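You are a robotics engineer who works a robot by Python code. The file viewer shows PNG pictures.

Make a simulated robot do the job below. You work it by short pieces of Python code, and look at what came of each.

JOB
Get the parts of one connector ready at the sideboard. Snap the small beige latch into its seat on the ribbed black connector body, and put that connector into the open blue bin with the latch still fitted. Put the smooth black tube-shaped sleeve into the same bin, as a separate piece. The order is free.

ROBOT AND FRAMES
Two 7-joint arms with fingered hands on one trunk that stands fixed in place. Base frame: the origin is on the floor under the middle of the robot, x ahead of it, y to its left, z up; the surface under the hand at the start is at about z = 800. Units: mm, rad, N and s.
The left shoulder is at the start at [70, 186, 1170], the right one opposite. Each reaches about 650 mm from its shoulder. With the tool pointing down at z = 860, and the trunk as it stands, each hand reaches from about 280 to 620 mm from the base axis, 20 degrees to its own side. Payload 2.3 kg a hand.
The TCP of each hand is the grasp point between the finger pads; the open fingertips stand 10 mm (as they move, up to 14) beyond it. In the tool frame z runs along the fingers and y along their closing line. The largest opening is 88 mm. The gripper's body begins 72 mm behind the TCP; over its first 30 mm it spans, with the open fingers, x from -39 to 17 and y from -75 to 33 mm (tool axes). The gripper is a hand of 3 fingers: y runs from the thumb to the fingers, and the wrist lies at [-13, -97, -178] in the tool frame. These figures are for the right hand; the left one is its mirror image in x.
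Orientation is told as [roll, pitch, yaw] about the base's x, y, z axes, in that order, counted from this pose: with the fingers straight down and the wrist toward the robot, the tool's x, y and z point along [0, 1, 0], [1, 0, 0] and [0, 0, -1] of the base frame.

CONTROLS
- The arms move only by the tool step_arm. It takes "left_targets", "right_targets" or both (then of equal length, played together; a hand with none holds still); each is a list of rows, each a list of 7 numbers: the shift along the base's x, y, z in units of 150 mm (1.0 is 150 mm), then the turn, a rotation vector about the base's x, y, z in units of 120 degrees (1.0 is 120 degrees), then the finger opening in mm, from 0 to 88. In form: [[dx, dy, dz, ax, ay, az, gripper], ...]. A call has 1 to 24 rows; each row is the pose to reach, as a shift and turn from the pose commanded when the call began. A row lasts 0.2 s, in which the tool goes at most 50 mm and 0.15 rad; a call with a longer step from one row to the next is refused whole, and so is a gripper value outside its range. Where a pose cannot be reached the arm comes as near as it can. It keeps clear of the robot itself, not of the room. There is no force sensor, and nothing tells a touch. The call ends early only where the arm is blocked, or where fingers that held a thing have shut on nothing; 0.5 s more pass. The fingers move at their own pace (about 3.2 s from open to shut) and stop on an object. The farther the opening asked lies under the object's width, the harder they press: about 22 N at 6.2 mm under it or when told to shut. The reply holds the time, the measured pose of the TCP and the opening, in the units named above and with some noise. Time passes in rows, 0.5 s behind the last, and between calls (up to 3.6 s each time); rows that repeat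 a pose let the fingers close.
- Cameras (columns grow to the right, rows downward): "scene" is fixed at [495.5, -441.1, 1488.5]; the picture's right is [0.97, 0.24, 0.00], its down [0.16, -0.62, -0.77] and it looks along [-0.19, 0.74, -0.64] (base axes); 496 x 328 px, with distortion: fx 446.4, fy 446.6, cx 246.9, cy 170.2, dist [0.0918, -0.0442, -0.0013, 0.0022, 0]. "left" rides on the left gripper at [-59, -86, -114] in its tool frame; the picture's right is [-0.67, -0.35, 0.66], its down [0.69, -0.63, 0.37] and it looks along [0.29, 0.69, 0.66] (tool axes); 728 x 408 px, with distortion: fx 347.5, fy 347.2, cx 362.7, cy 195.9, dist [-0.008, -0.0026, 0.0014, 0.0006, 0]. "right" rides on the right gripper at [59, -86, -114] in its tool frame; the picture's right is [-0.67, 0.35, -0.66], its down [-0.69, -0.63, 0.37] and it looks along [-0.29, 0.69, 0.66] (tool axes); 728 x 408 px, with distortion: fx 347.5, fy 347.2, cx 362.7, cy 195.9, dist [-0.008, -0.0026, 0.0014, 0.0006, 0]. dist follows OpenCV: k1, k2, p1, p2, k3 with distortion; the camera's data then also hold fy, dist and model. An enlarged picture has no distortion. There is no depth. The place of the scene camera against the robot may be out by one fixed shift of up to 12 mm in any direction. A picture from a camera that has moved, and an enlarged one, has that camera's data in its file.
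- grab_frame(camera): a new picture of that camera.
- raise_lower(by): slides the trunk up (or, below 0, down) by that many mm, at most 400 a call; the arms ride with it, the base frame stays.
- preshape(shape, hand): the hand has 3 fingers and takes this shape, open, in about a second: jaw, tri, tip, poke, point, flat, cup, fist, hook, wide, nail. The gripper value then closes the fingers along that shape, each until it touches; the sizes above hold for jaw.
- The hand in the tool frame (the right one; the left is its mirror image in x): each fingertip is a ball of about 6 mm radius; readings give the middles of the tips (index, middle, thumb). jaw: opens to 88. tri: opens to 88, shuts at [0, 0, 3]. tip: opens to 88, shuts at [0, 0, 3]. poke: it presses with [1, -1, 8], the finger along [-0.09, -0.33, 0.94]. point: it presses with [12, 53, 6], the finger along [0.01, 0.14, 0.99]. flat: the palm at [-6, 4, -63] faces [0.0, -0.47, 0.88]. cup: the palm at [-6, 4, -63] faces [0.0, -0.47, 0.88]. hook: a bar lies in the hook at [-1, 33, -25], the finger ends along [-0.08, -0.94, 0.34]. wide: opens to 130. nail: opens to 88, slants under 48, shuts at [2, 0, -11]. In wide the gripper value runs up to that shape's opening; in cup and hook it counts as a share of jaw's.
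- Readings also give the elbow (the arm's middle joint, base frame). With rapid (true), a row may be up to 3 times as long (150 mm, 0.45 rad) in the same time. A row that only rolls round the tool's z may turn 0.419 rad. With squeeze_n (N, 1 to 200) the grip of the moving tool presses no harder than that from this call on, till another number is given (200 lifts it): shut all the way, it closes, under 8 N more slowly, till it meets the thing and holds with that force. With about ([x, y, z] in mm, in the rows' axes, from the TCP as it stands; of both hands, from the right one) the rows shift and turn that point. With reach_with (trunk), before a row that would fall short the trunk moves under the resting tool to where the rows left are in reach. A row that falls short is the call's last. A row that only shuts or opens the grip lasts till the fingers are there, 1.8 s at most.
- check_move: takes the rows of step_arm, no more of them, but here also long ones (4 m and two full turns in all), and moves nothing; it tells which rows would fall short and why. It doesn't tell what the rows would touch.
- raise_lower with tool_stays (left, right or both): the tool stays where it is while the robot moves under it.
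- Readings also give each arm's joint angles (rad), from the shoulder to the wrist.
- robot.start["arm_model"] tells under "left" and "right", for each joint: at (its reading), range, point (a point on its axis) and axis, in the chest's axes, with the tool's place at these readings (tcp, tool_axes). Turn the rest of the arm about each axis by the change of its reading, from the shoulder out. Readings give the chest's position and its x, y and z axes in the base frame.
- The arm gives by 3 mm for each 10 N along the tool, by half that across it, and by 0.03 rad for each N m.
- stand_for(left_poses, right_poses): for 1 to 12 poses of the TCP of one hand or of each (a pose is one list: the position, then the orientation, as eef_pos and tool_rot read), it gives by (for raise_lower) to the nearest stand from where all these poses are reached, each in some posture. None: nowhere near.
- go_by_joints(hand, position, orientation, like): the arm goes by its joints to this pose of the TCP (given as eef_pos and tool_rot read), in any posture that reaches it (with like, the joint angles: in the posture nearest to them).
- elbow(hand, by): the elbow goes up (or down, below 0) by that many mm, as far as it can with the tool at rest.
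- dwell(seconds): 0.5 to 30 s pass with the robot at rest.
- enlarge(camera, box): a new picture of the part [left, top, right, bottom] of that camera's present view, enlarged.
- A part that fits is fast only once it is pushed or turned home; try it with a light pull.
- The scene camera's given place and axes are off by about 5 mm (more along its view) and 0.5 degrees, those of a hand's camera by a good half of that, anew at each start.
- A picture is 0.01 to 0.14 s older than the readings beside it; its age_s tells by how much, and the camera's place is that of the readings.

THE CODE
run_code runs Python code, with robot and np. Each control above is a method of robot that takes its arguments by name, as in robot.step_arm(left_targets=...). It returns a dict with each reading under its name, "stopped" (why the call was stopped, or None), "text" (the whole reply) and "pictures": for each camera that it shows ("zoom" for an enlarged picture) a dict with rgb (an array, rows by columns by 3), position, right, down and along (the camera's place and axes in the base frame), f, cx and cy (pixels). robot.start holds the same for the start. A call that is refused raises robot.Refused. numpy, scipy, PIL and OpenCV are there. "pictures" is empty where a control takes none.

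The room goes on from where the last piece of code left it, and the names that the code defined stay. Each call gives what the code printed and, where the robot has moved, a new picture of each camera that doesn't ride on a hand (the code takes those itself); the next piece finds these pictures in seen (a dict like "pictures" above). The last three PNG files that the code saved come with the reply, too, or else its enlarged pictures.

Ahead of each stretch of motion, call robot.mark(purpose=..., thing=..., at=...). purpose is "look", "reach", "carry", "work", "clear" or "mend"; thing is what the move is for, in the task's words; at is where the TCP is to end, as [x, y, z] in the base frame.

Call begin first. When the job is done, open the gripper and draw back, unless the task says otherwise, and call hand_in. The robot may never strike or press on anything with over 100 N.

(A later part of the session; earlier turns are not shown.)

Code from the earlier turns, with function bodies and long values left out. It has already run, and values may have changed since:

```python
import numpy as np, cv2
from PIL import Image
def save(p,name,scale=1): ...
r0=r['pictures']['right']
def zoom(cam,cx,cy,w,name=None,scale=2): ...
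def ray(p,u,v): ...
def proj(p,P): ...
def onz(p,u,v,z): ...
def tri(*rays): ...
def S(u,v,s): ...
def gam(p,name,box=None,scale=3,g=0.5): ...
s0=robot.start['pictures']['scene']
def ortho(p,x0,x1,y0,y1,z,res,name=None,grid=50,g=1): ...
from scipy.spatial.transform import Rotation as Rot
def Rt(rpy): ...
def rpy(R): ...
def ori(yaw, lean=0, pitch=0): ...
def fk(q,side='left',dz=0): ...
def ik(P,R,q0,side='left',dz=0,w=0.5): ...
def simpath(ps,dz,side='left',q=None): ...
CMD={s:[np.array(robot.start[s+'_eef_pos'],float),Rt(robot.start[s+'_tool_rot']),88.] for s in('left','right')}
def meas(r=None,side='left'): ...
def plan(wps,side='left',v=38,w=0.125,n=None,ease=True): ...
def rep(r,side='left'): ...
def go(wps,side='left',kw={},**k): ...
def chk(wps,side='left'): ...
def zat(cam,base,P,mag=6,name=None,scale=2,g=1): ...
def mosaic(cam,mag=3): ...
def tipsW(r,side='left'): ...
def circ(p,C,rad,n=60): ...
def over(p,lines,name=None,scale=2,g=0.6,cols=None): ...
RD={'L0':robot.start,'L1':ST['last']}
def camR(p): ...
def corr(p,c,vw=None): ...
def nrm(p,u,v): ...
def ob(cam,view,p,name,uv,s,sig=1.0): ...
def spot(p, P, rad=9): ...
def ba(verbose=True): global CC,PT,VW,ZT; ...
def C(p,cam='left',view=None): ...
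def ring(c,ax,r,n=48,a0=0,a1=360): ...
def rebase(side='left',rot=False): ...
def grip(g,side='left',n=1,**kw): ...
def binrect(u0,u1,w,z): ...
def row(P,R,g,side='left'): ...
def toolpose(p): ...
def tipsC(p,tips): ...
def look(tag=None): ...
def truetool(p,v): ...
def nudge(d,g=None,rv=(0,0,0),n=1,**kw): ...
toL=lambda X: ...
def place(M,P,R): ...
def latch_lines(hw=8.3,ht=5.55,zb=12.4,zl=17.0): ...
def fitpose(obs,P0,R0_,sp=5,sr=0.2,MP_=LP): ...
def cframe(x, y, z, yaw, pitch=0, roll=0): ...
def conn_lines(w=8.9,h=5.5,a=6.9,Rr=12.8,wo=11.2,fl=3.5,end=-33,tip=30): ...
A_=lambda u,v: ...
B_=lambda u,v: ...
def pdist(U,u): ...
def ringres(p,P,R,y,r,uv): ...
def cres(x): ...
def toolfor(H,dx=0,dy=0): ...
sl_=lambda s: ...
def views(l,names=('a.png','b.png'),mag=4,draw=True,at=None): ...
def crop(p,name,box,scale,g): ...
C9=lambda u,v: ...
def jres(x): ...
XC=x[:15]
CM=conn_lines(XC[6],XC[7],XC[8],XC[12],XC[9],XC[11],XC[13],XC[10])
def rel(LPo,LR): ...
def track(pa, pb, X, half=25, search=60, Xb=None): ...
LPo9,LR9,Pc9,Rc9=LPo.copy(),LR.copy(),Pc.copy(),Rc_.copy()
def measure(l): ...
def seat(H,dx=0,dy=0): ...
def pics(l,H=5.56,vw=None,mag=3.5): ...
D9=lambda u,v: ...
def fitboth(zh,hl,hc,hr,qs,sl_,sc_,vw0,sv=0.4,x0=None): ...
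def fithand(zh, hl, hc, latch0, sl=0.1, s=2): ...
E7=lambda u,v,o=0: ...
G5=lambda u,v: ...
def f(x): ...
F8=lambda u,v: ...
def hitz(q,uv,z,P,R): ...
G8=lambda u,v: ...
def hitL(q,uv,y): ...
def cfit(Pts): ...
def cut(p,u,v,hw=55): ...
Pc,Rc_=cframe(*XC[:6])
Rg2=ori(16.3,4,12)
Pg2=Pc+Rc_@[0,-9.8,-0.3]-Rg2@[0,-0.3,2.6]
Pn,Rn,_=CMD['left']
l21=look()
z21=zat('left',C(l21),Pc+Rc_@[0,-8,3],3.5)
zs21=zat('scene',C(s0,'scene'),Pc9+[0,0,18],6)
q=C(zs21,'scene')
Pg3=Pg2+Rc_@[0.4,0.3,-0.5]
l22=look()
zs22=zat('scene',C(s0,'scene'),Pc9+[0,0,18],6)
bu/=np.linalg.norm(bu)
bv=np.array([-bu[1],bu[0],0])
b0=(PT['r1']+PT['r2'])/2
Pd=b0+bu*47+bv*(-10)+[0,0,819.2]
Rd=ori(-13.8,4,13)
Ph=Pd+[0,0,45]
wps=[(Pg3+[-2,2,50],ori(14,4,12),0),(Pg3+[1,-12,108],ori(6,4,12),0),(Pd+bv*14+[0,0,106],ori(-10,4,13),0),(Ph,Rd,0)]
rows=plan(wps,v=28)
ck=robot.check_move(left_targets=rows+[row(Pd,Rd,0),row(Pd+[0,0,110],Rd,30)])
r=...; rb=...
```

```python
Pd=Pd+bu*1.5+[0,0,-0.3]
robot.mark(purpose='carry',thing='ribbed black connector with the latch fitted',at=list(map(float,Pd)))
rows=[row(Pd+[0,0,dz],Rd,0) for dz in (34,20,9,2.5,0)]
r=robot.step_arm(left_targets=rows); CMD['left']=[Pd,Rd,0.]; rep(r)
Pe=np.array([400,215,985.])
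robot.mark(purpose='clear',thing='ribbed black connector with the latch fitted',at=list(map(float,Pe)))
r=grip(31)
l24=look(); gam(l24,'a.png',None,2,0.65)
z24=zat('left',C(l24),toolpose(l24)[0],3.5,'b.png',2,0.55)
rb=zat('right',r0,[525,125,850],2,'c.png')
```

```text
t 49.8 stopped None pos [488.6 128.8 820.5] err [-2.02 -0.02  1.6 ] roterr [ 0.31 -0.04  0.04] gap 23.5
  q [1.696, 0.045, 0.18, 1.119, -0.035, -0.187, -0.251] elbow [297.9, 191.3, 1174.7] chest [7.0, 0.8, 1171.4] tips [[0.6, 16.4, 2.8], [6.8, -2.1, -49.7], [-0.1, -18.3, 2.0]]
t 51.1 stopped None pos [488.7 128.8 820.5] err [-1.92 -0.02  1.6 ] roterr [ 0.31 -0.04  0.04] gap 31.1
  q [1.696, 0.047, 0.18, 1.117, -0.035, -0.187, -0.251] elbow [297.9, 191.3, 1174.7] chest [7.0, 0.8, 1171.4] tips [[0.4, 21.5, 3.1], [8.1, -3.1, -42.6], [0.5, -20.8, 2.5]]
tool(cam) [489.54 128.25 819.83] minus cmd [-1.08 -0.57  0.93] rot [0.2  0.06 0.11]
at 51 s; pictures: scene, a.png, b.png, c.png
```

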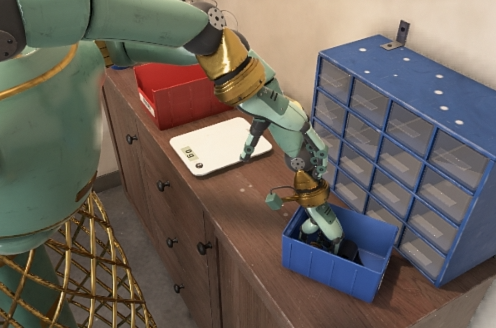

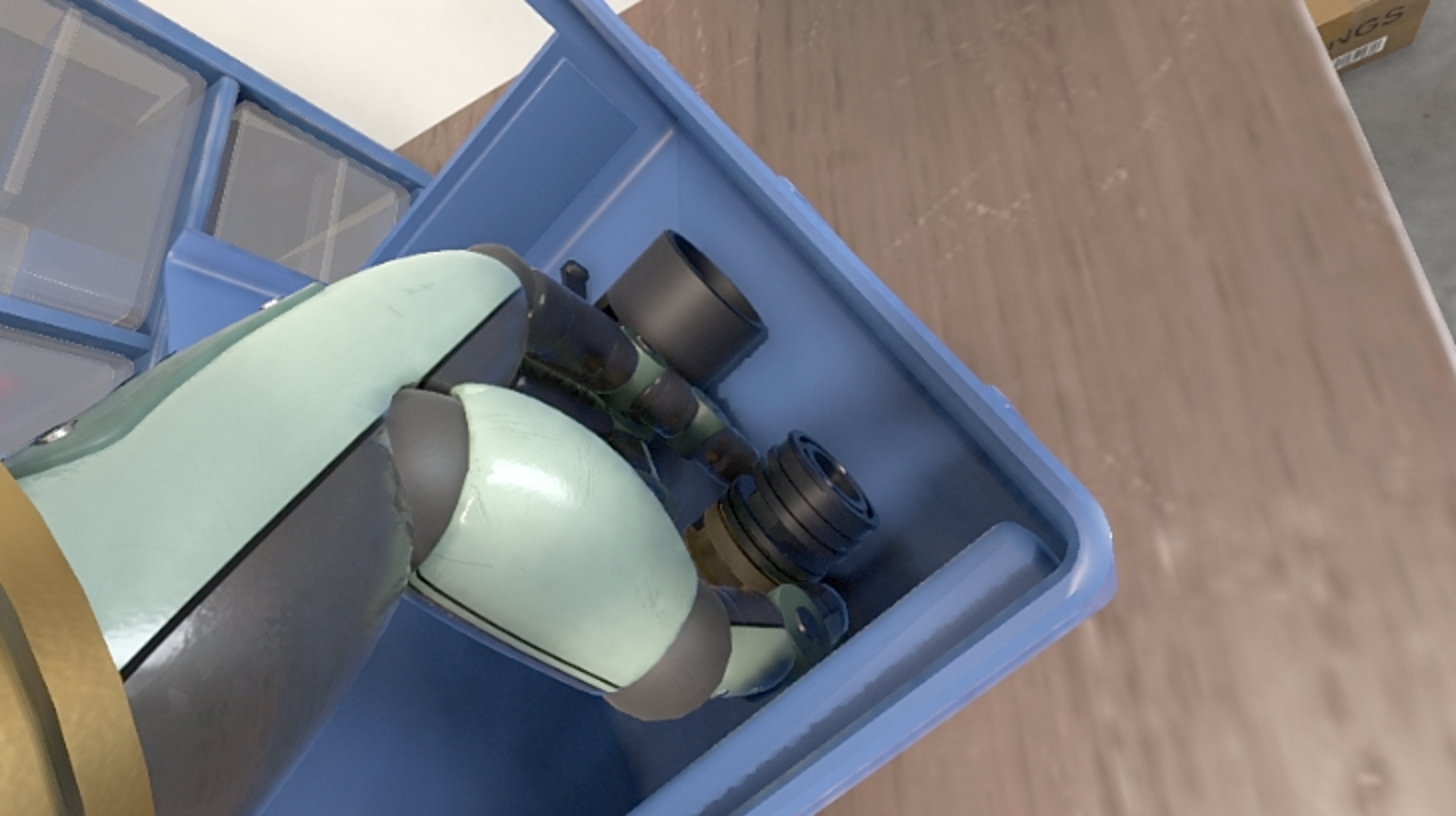

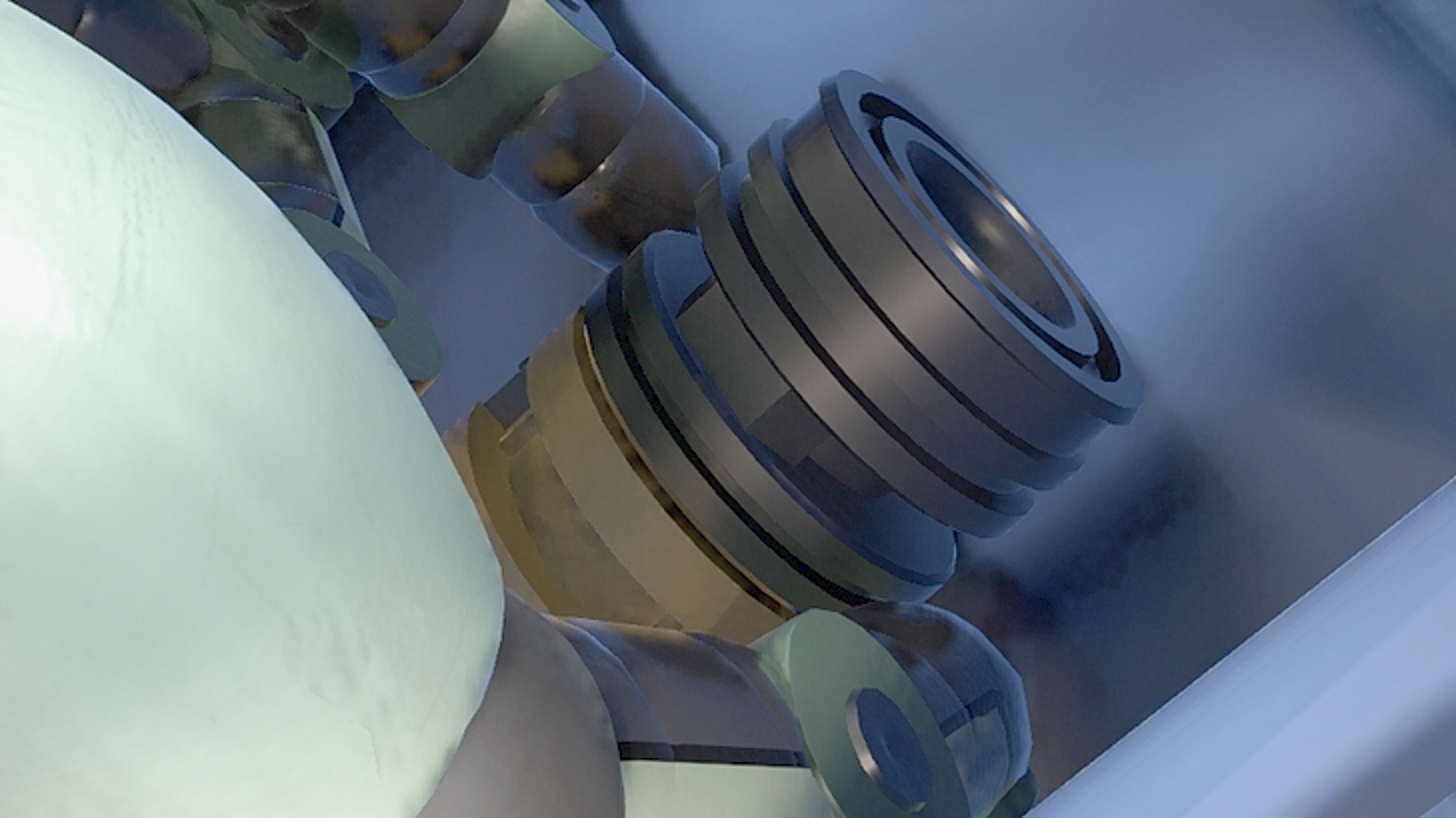

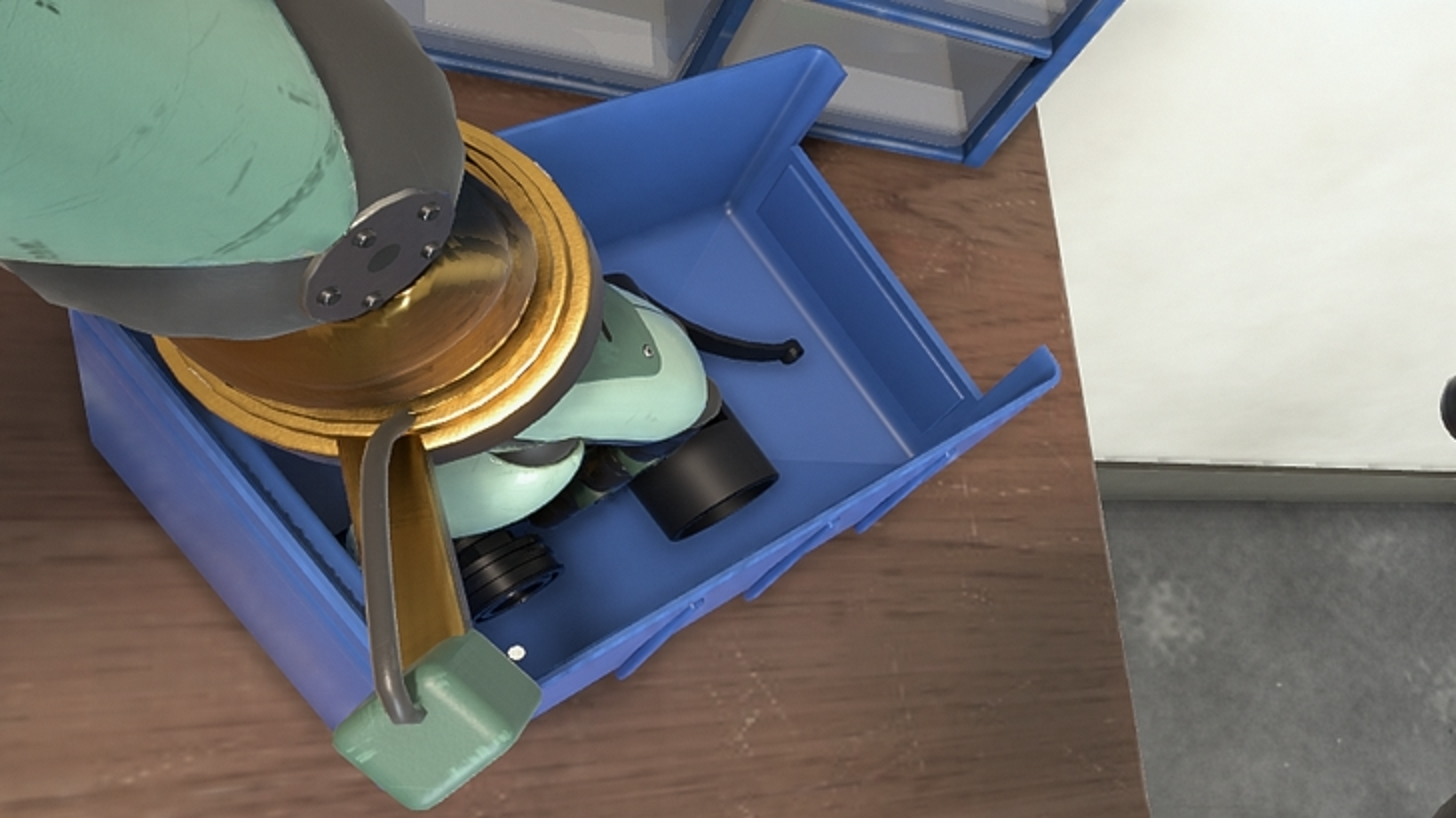

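```python
wps=[(Pd+[1,0,45],Rd,31),(Pd+[0,3,105],Rd,31),(Pe,ori(-14,0,5),88)]
rows=plan(wps,v=32); ck=robot.check_move(left_targets=rows); print(len(rows),ck['text'])
if 'every row' in ck['text']:
    r=go(wps)
    l25=look()
    rr=robot.grab_frame(camera='right')['pictures']['right']
    zat('right',rr,[525,125,850],2,'a.png',2,0.8)
    zat('right',C(rr,'right'),Pd+bv*8,6,'b.png',2,0.5)
    sN=robot.grab_frame(camera='scene')['pictures']['scene']; save(sN,'c.png',3)
```

```text
10 every row is in reach
left fingertips at the last pose, as now bent (base frame): [[418.0, 209.0, 981.0], [401.0, 222.0, 1028.0], [378.0, 219.0, 985.0]]
8 rows
t 53.2 stopped None pos [397.7 213.9 986.3] err [-2.3 -1.1  1.3] roterr [-0.02 -0.31  0.01] gap 80.9
  q [2.627, 0.347, -0.061, 2.135, -0.169, 0.051, -0.374] elbow [196.9, 265.5, 1344.0] chest [5.1, 2.2, 1171.5] tips [[-0.5, 46.8, 3.0], [8.4, -2.7, -39.6], [0.5, -50.2, 1.0]]
tool(cam) [399.71 213.16 987.2 ] minus cmd [-0.29 -1.84  2.2 ] rot [ 0.02 -0.09 -0.07]
at 53 s; pictures: scene, a.png, b.png, c.png
```

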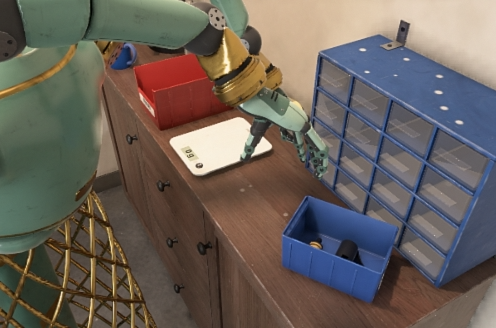

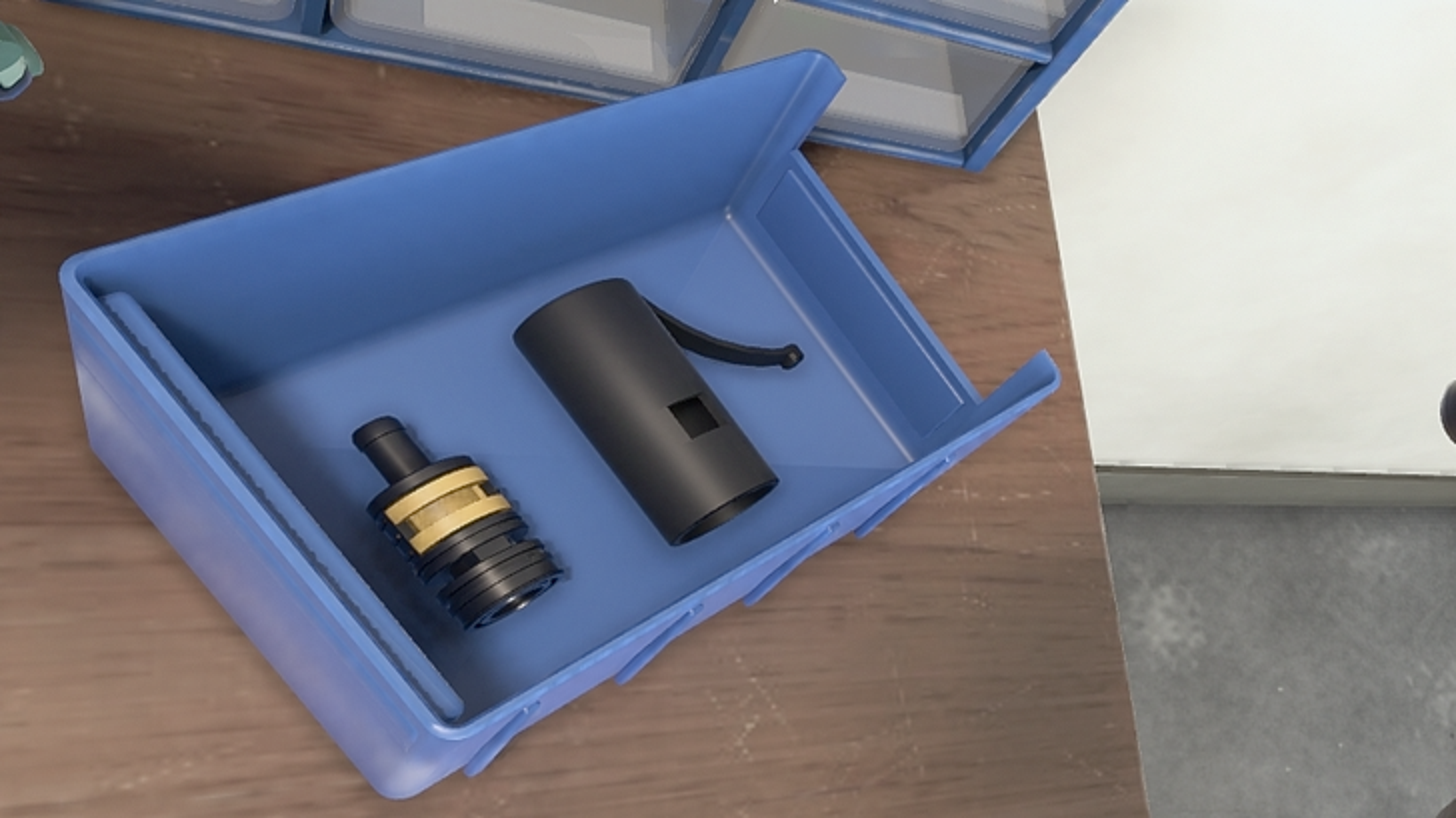

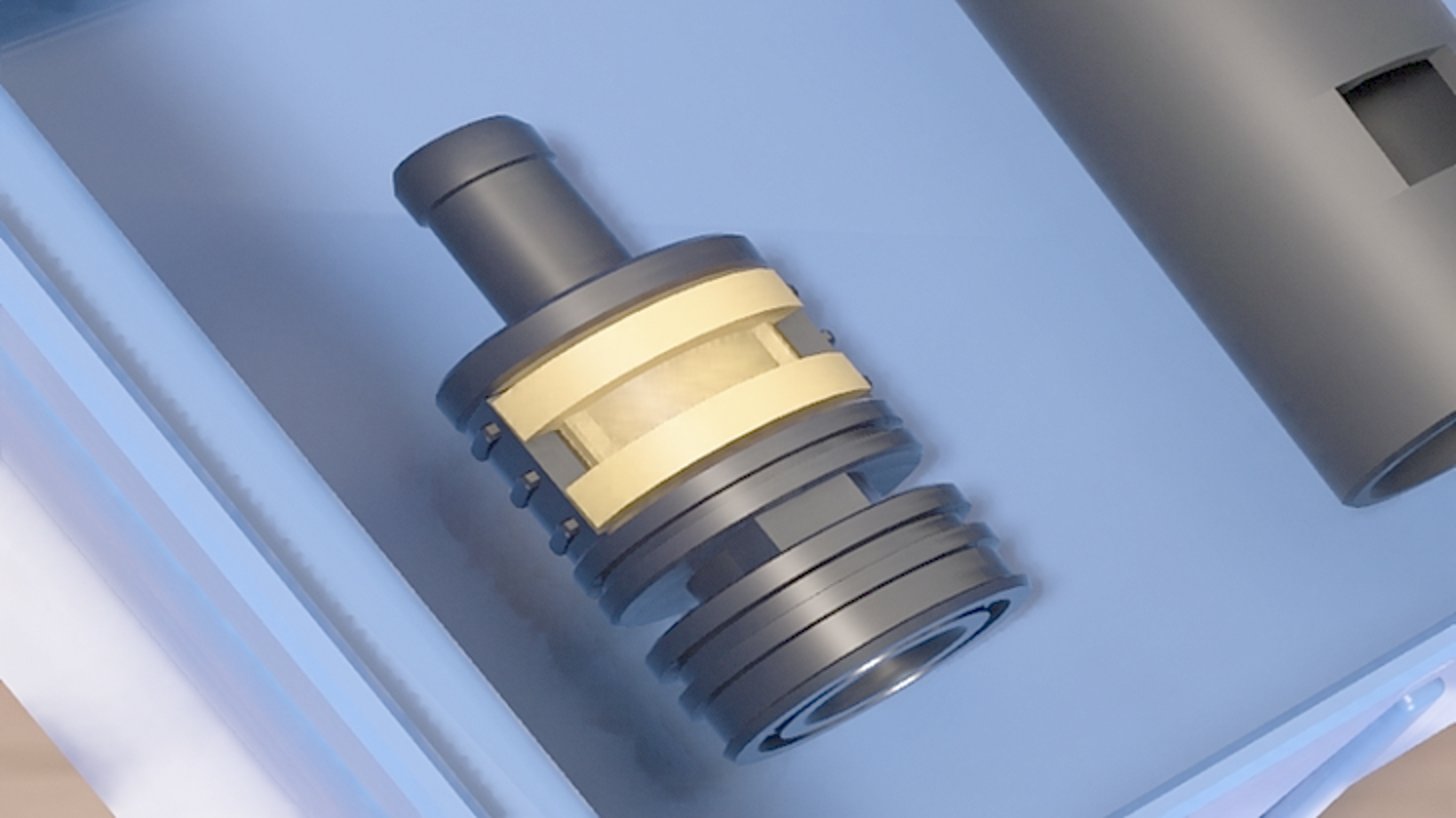

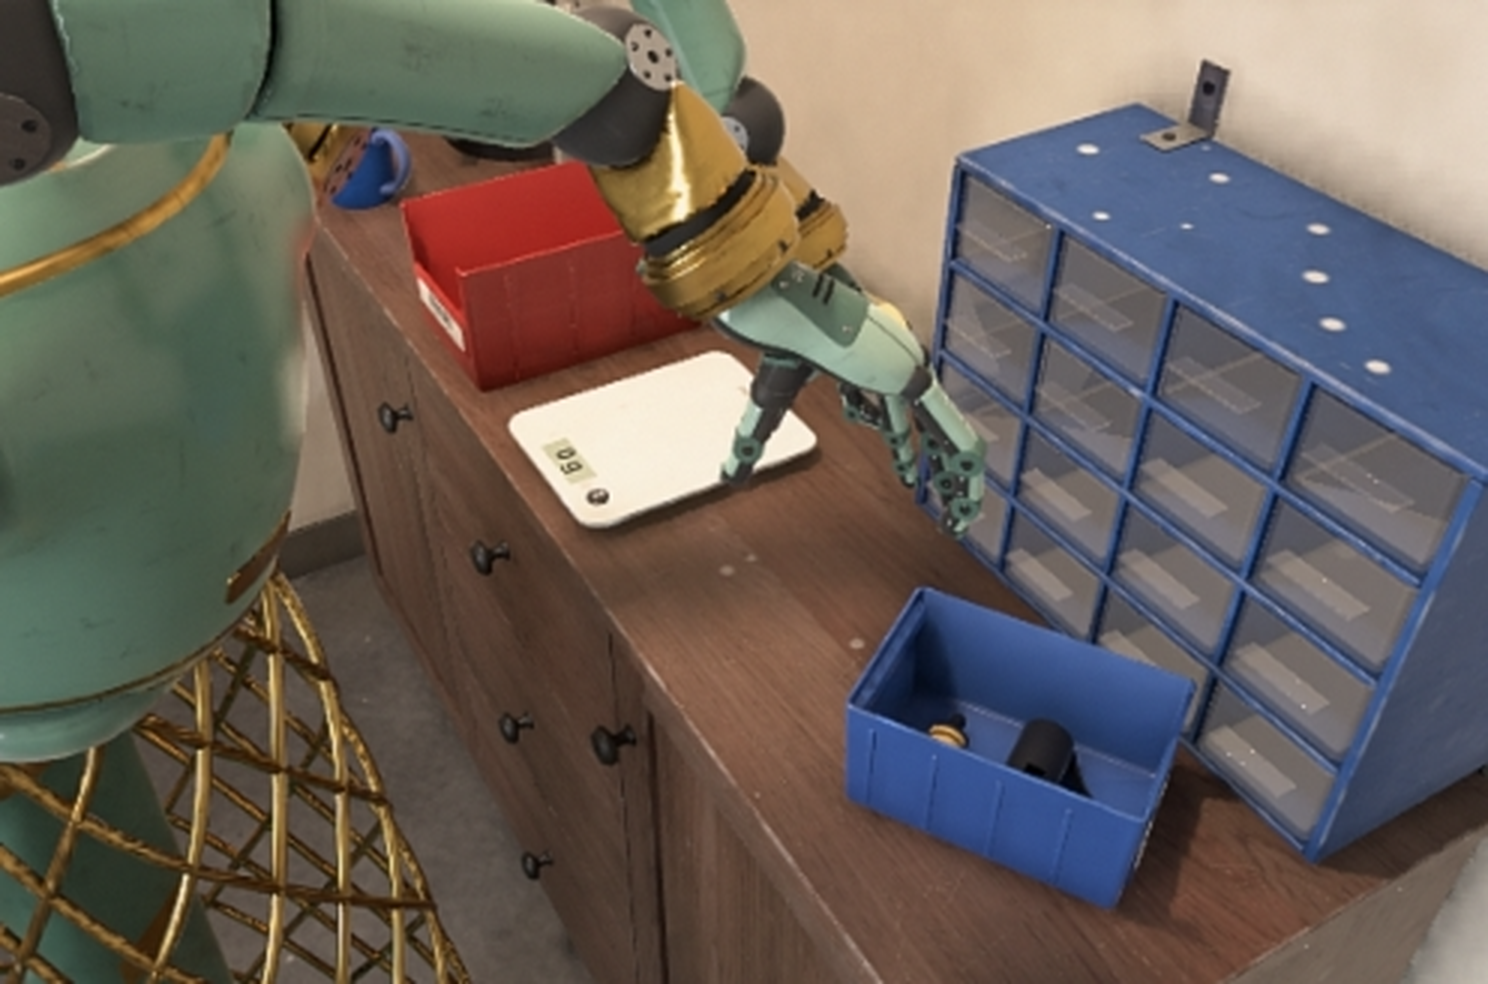

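Request:
hand_in()

```text
Handed in.
```

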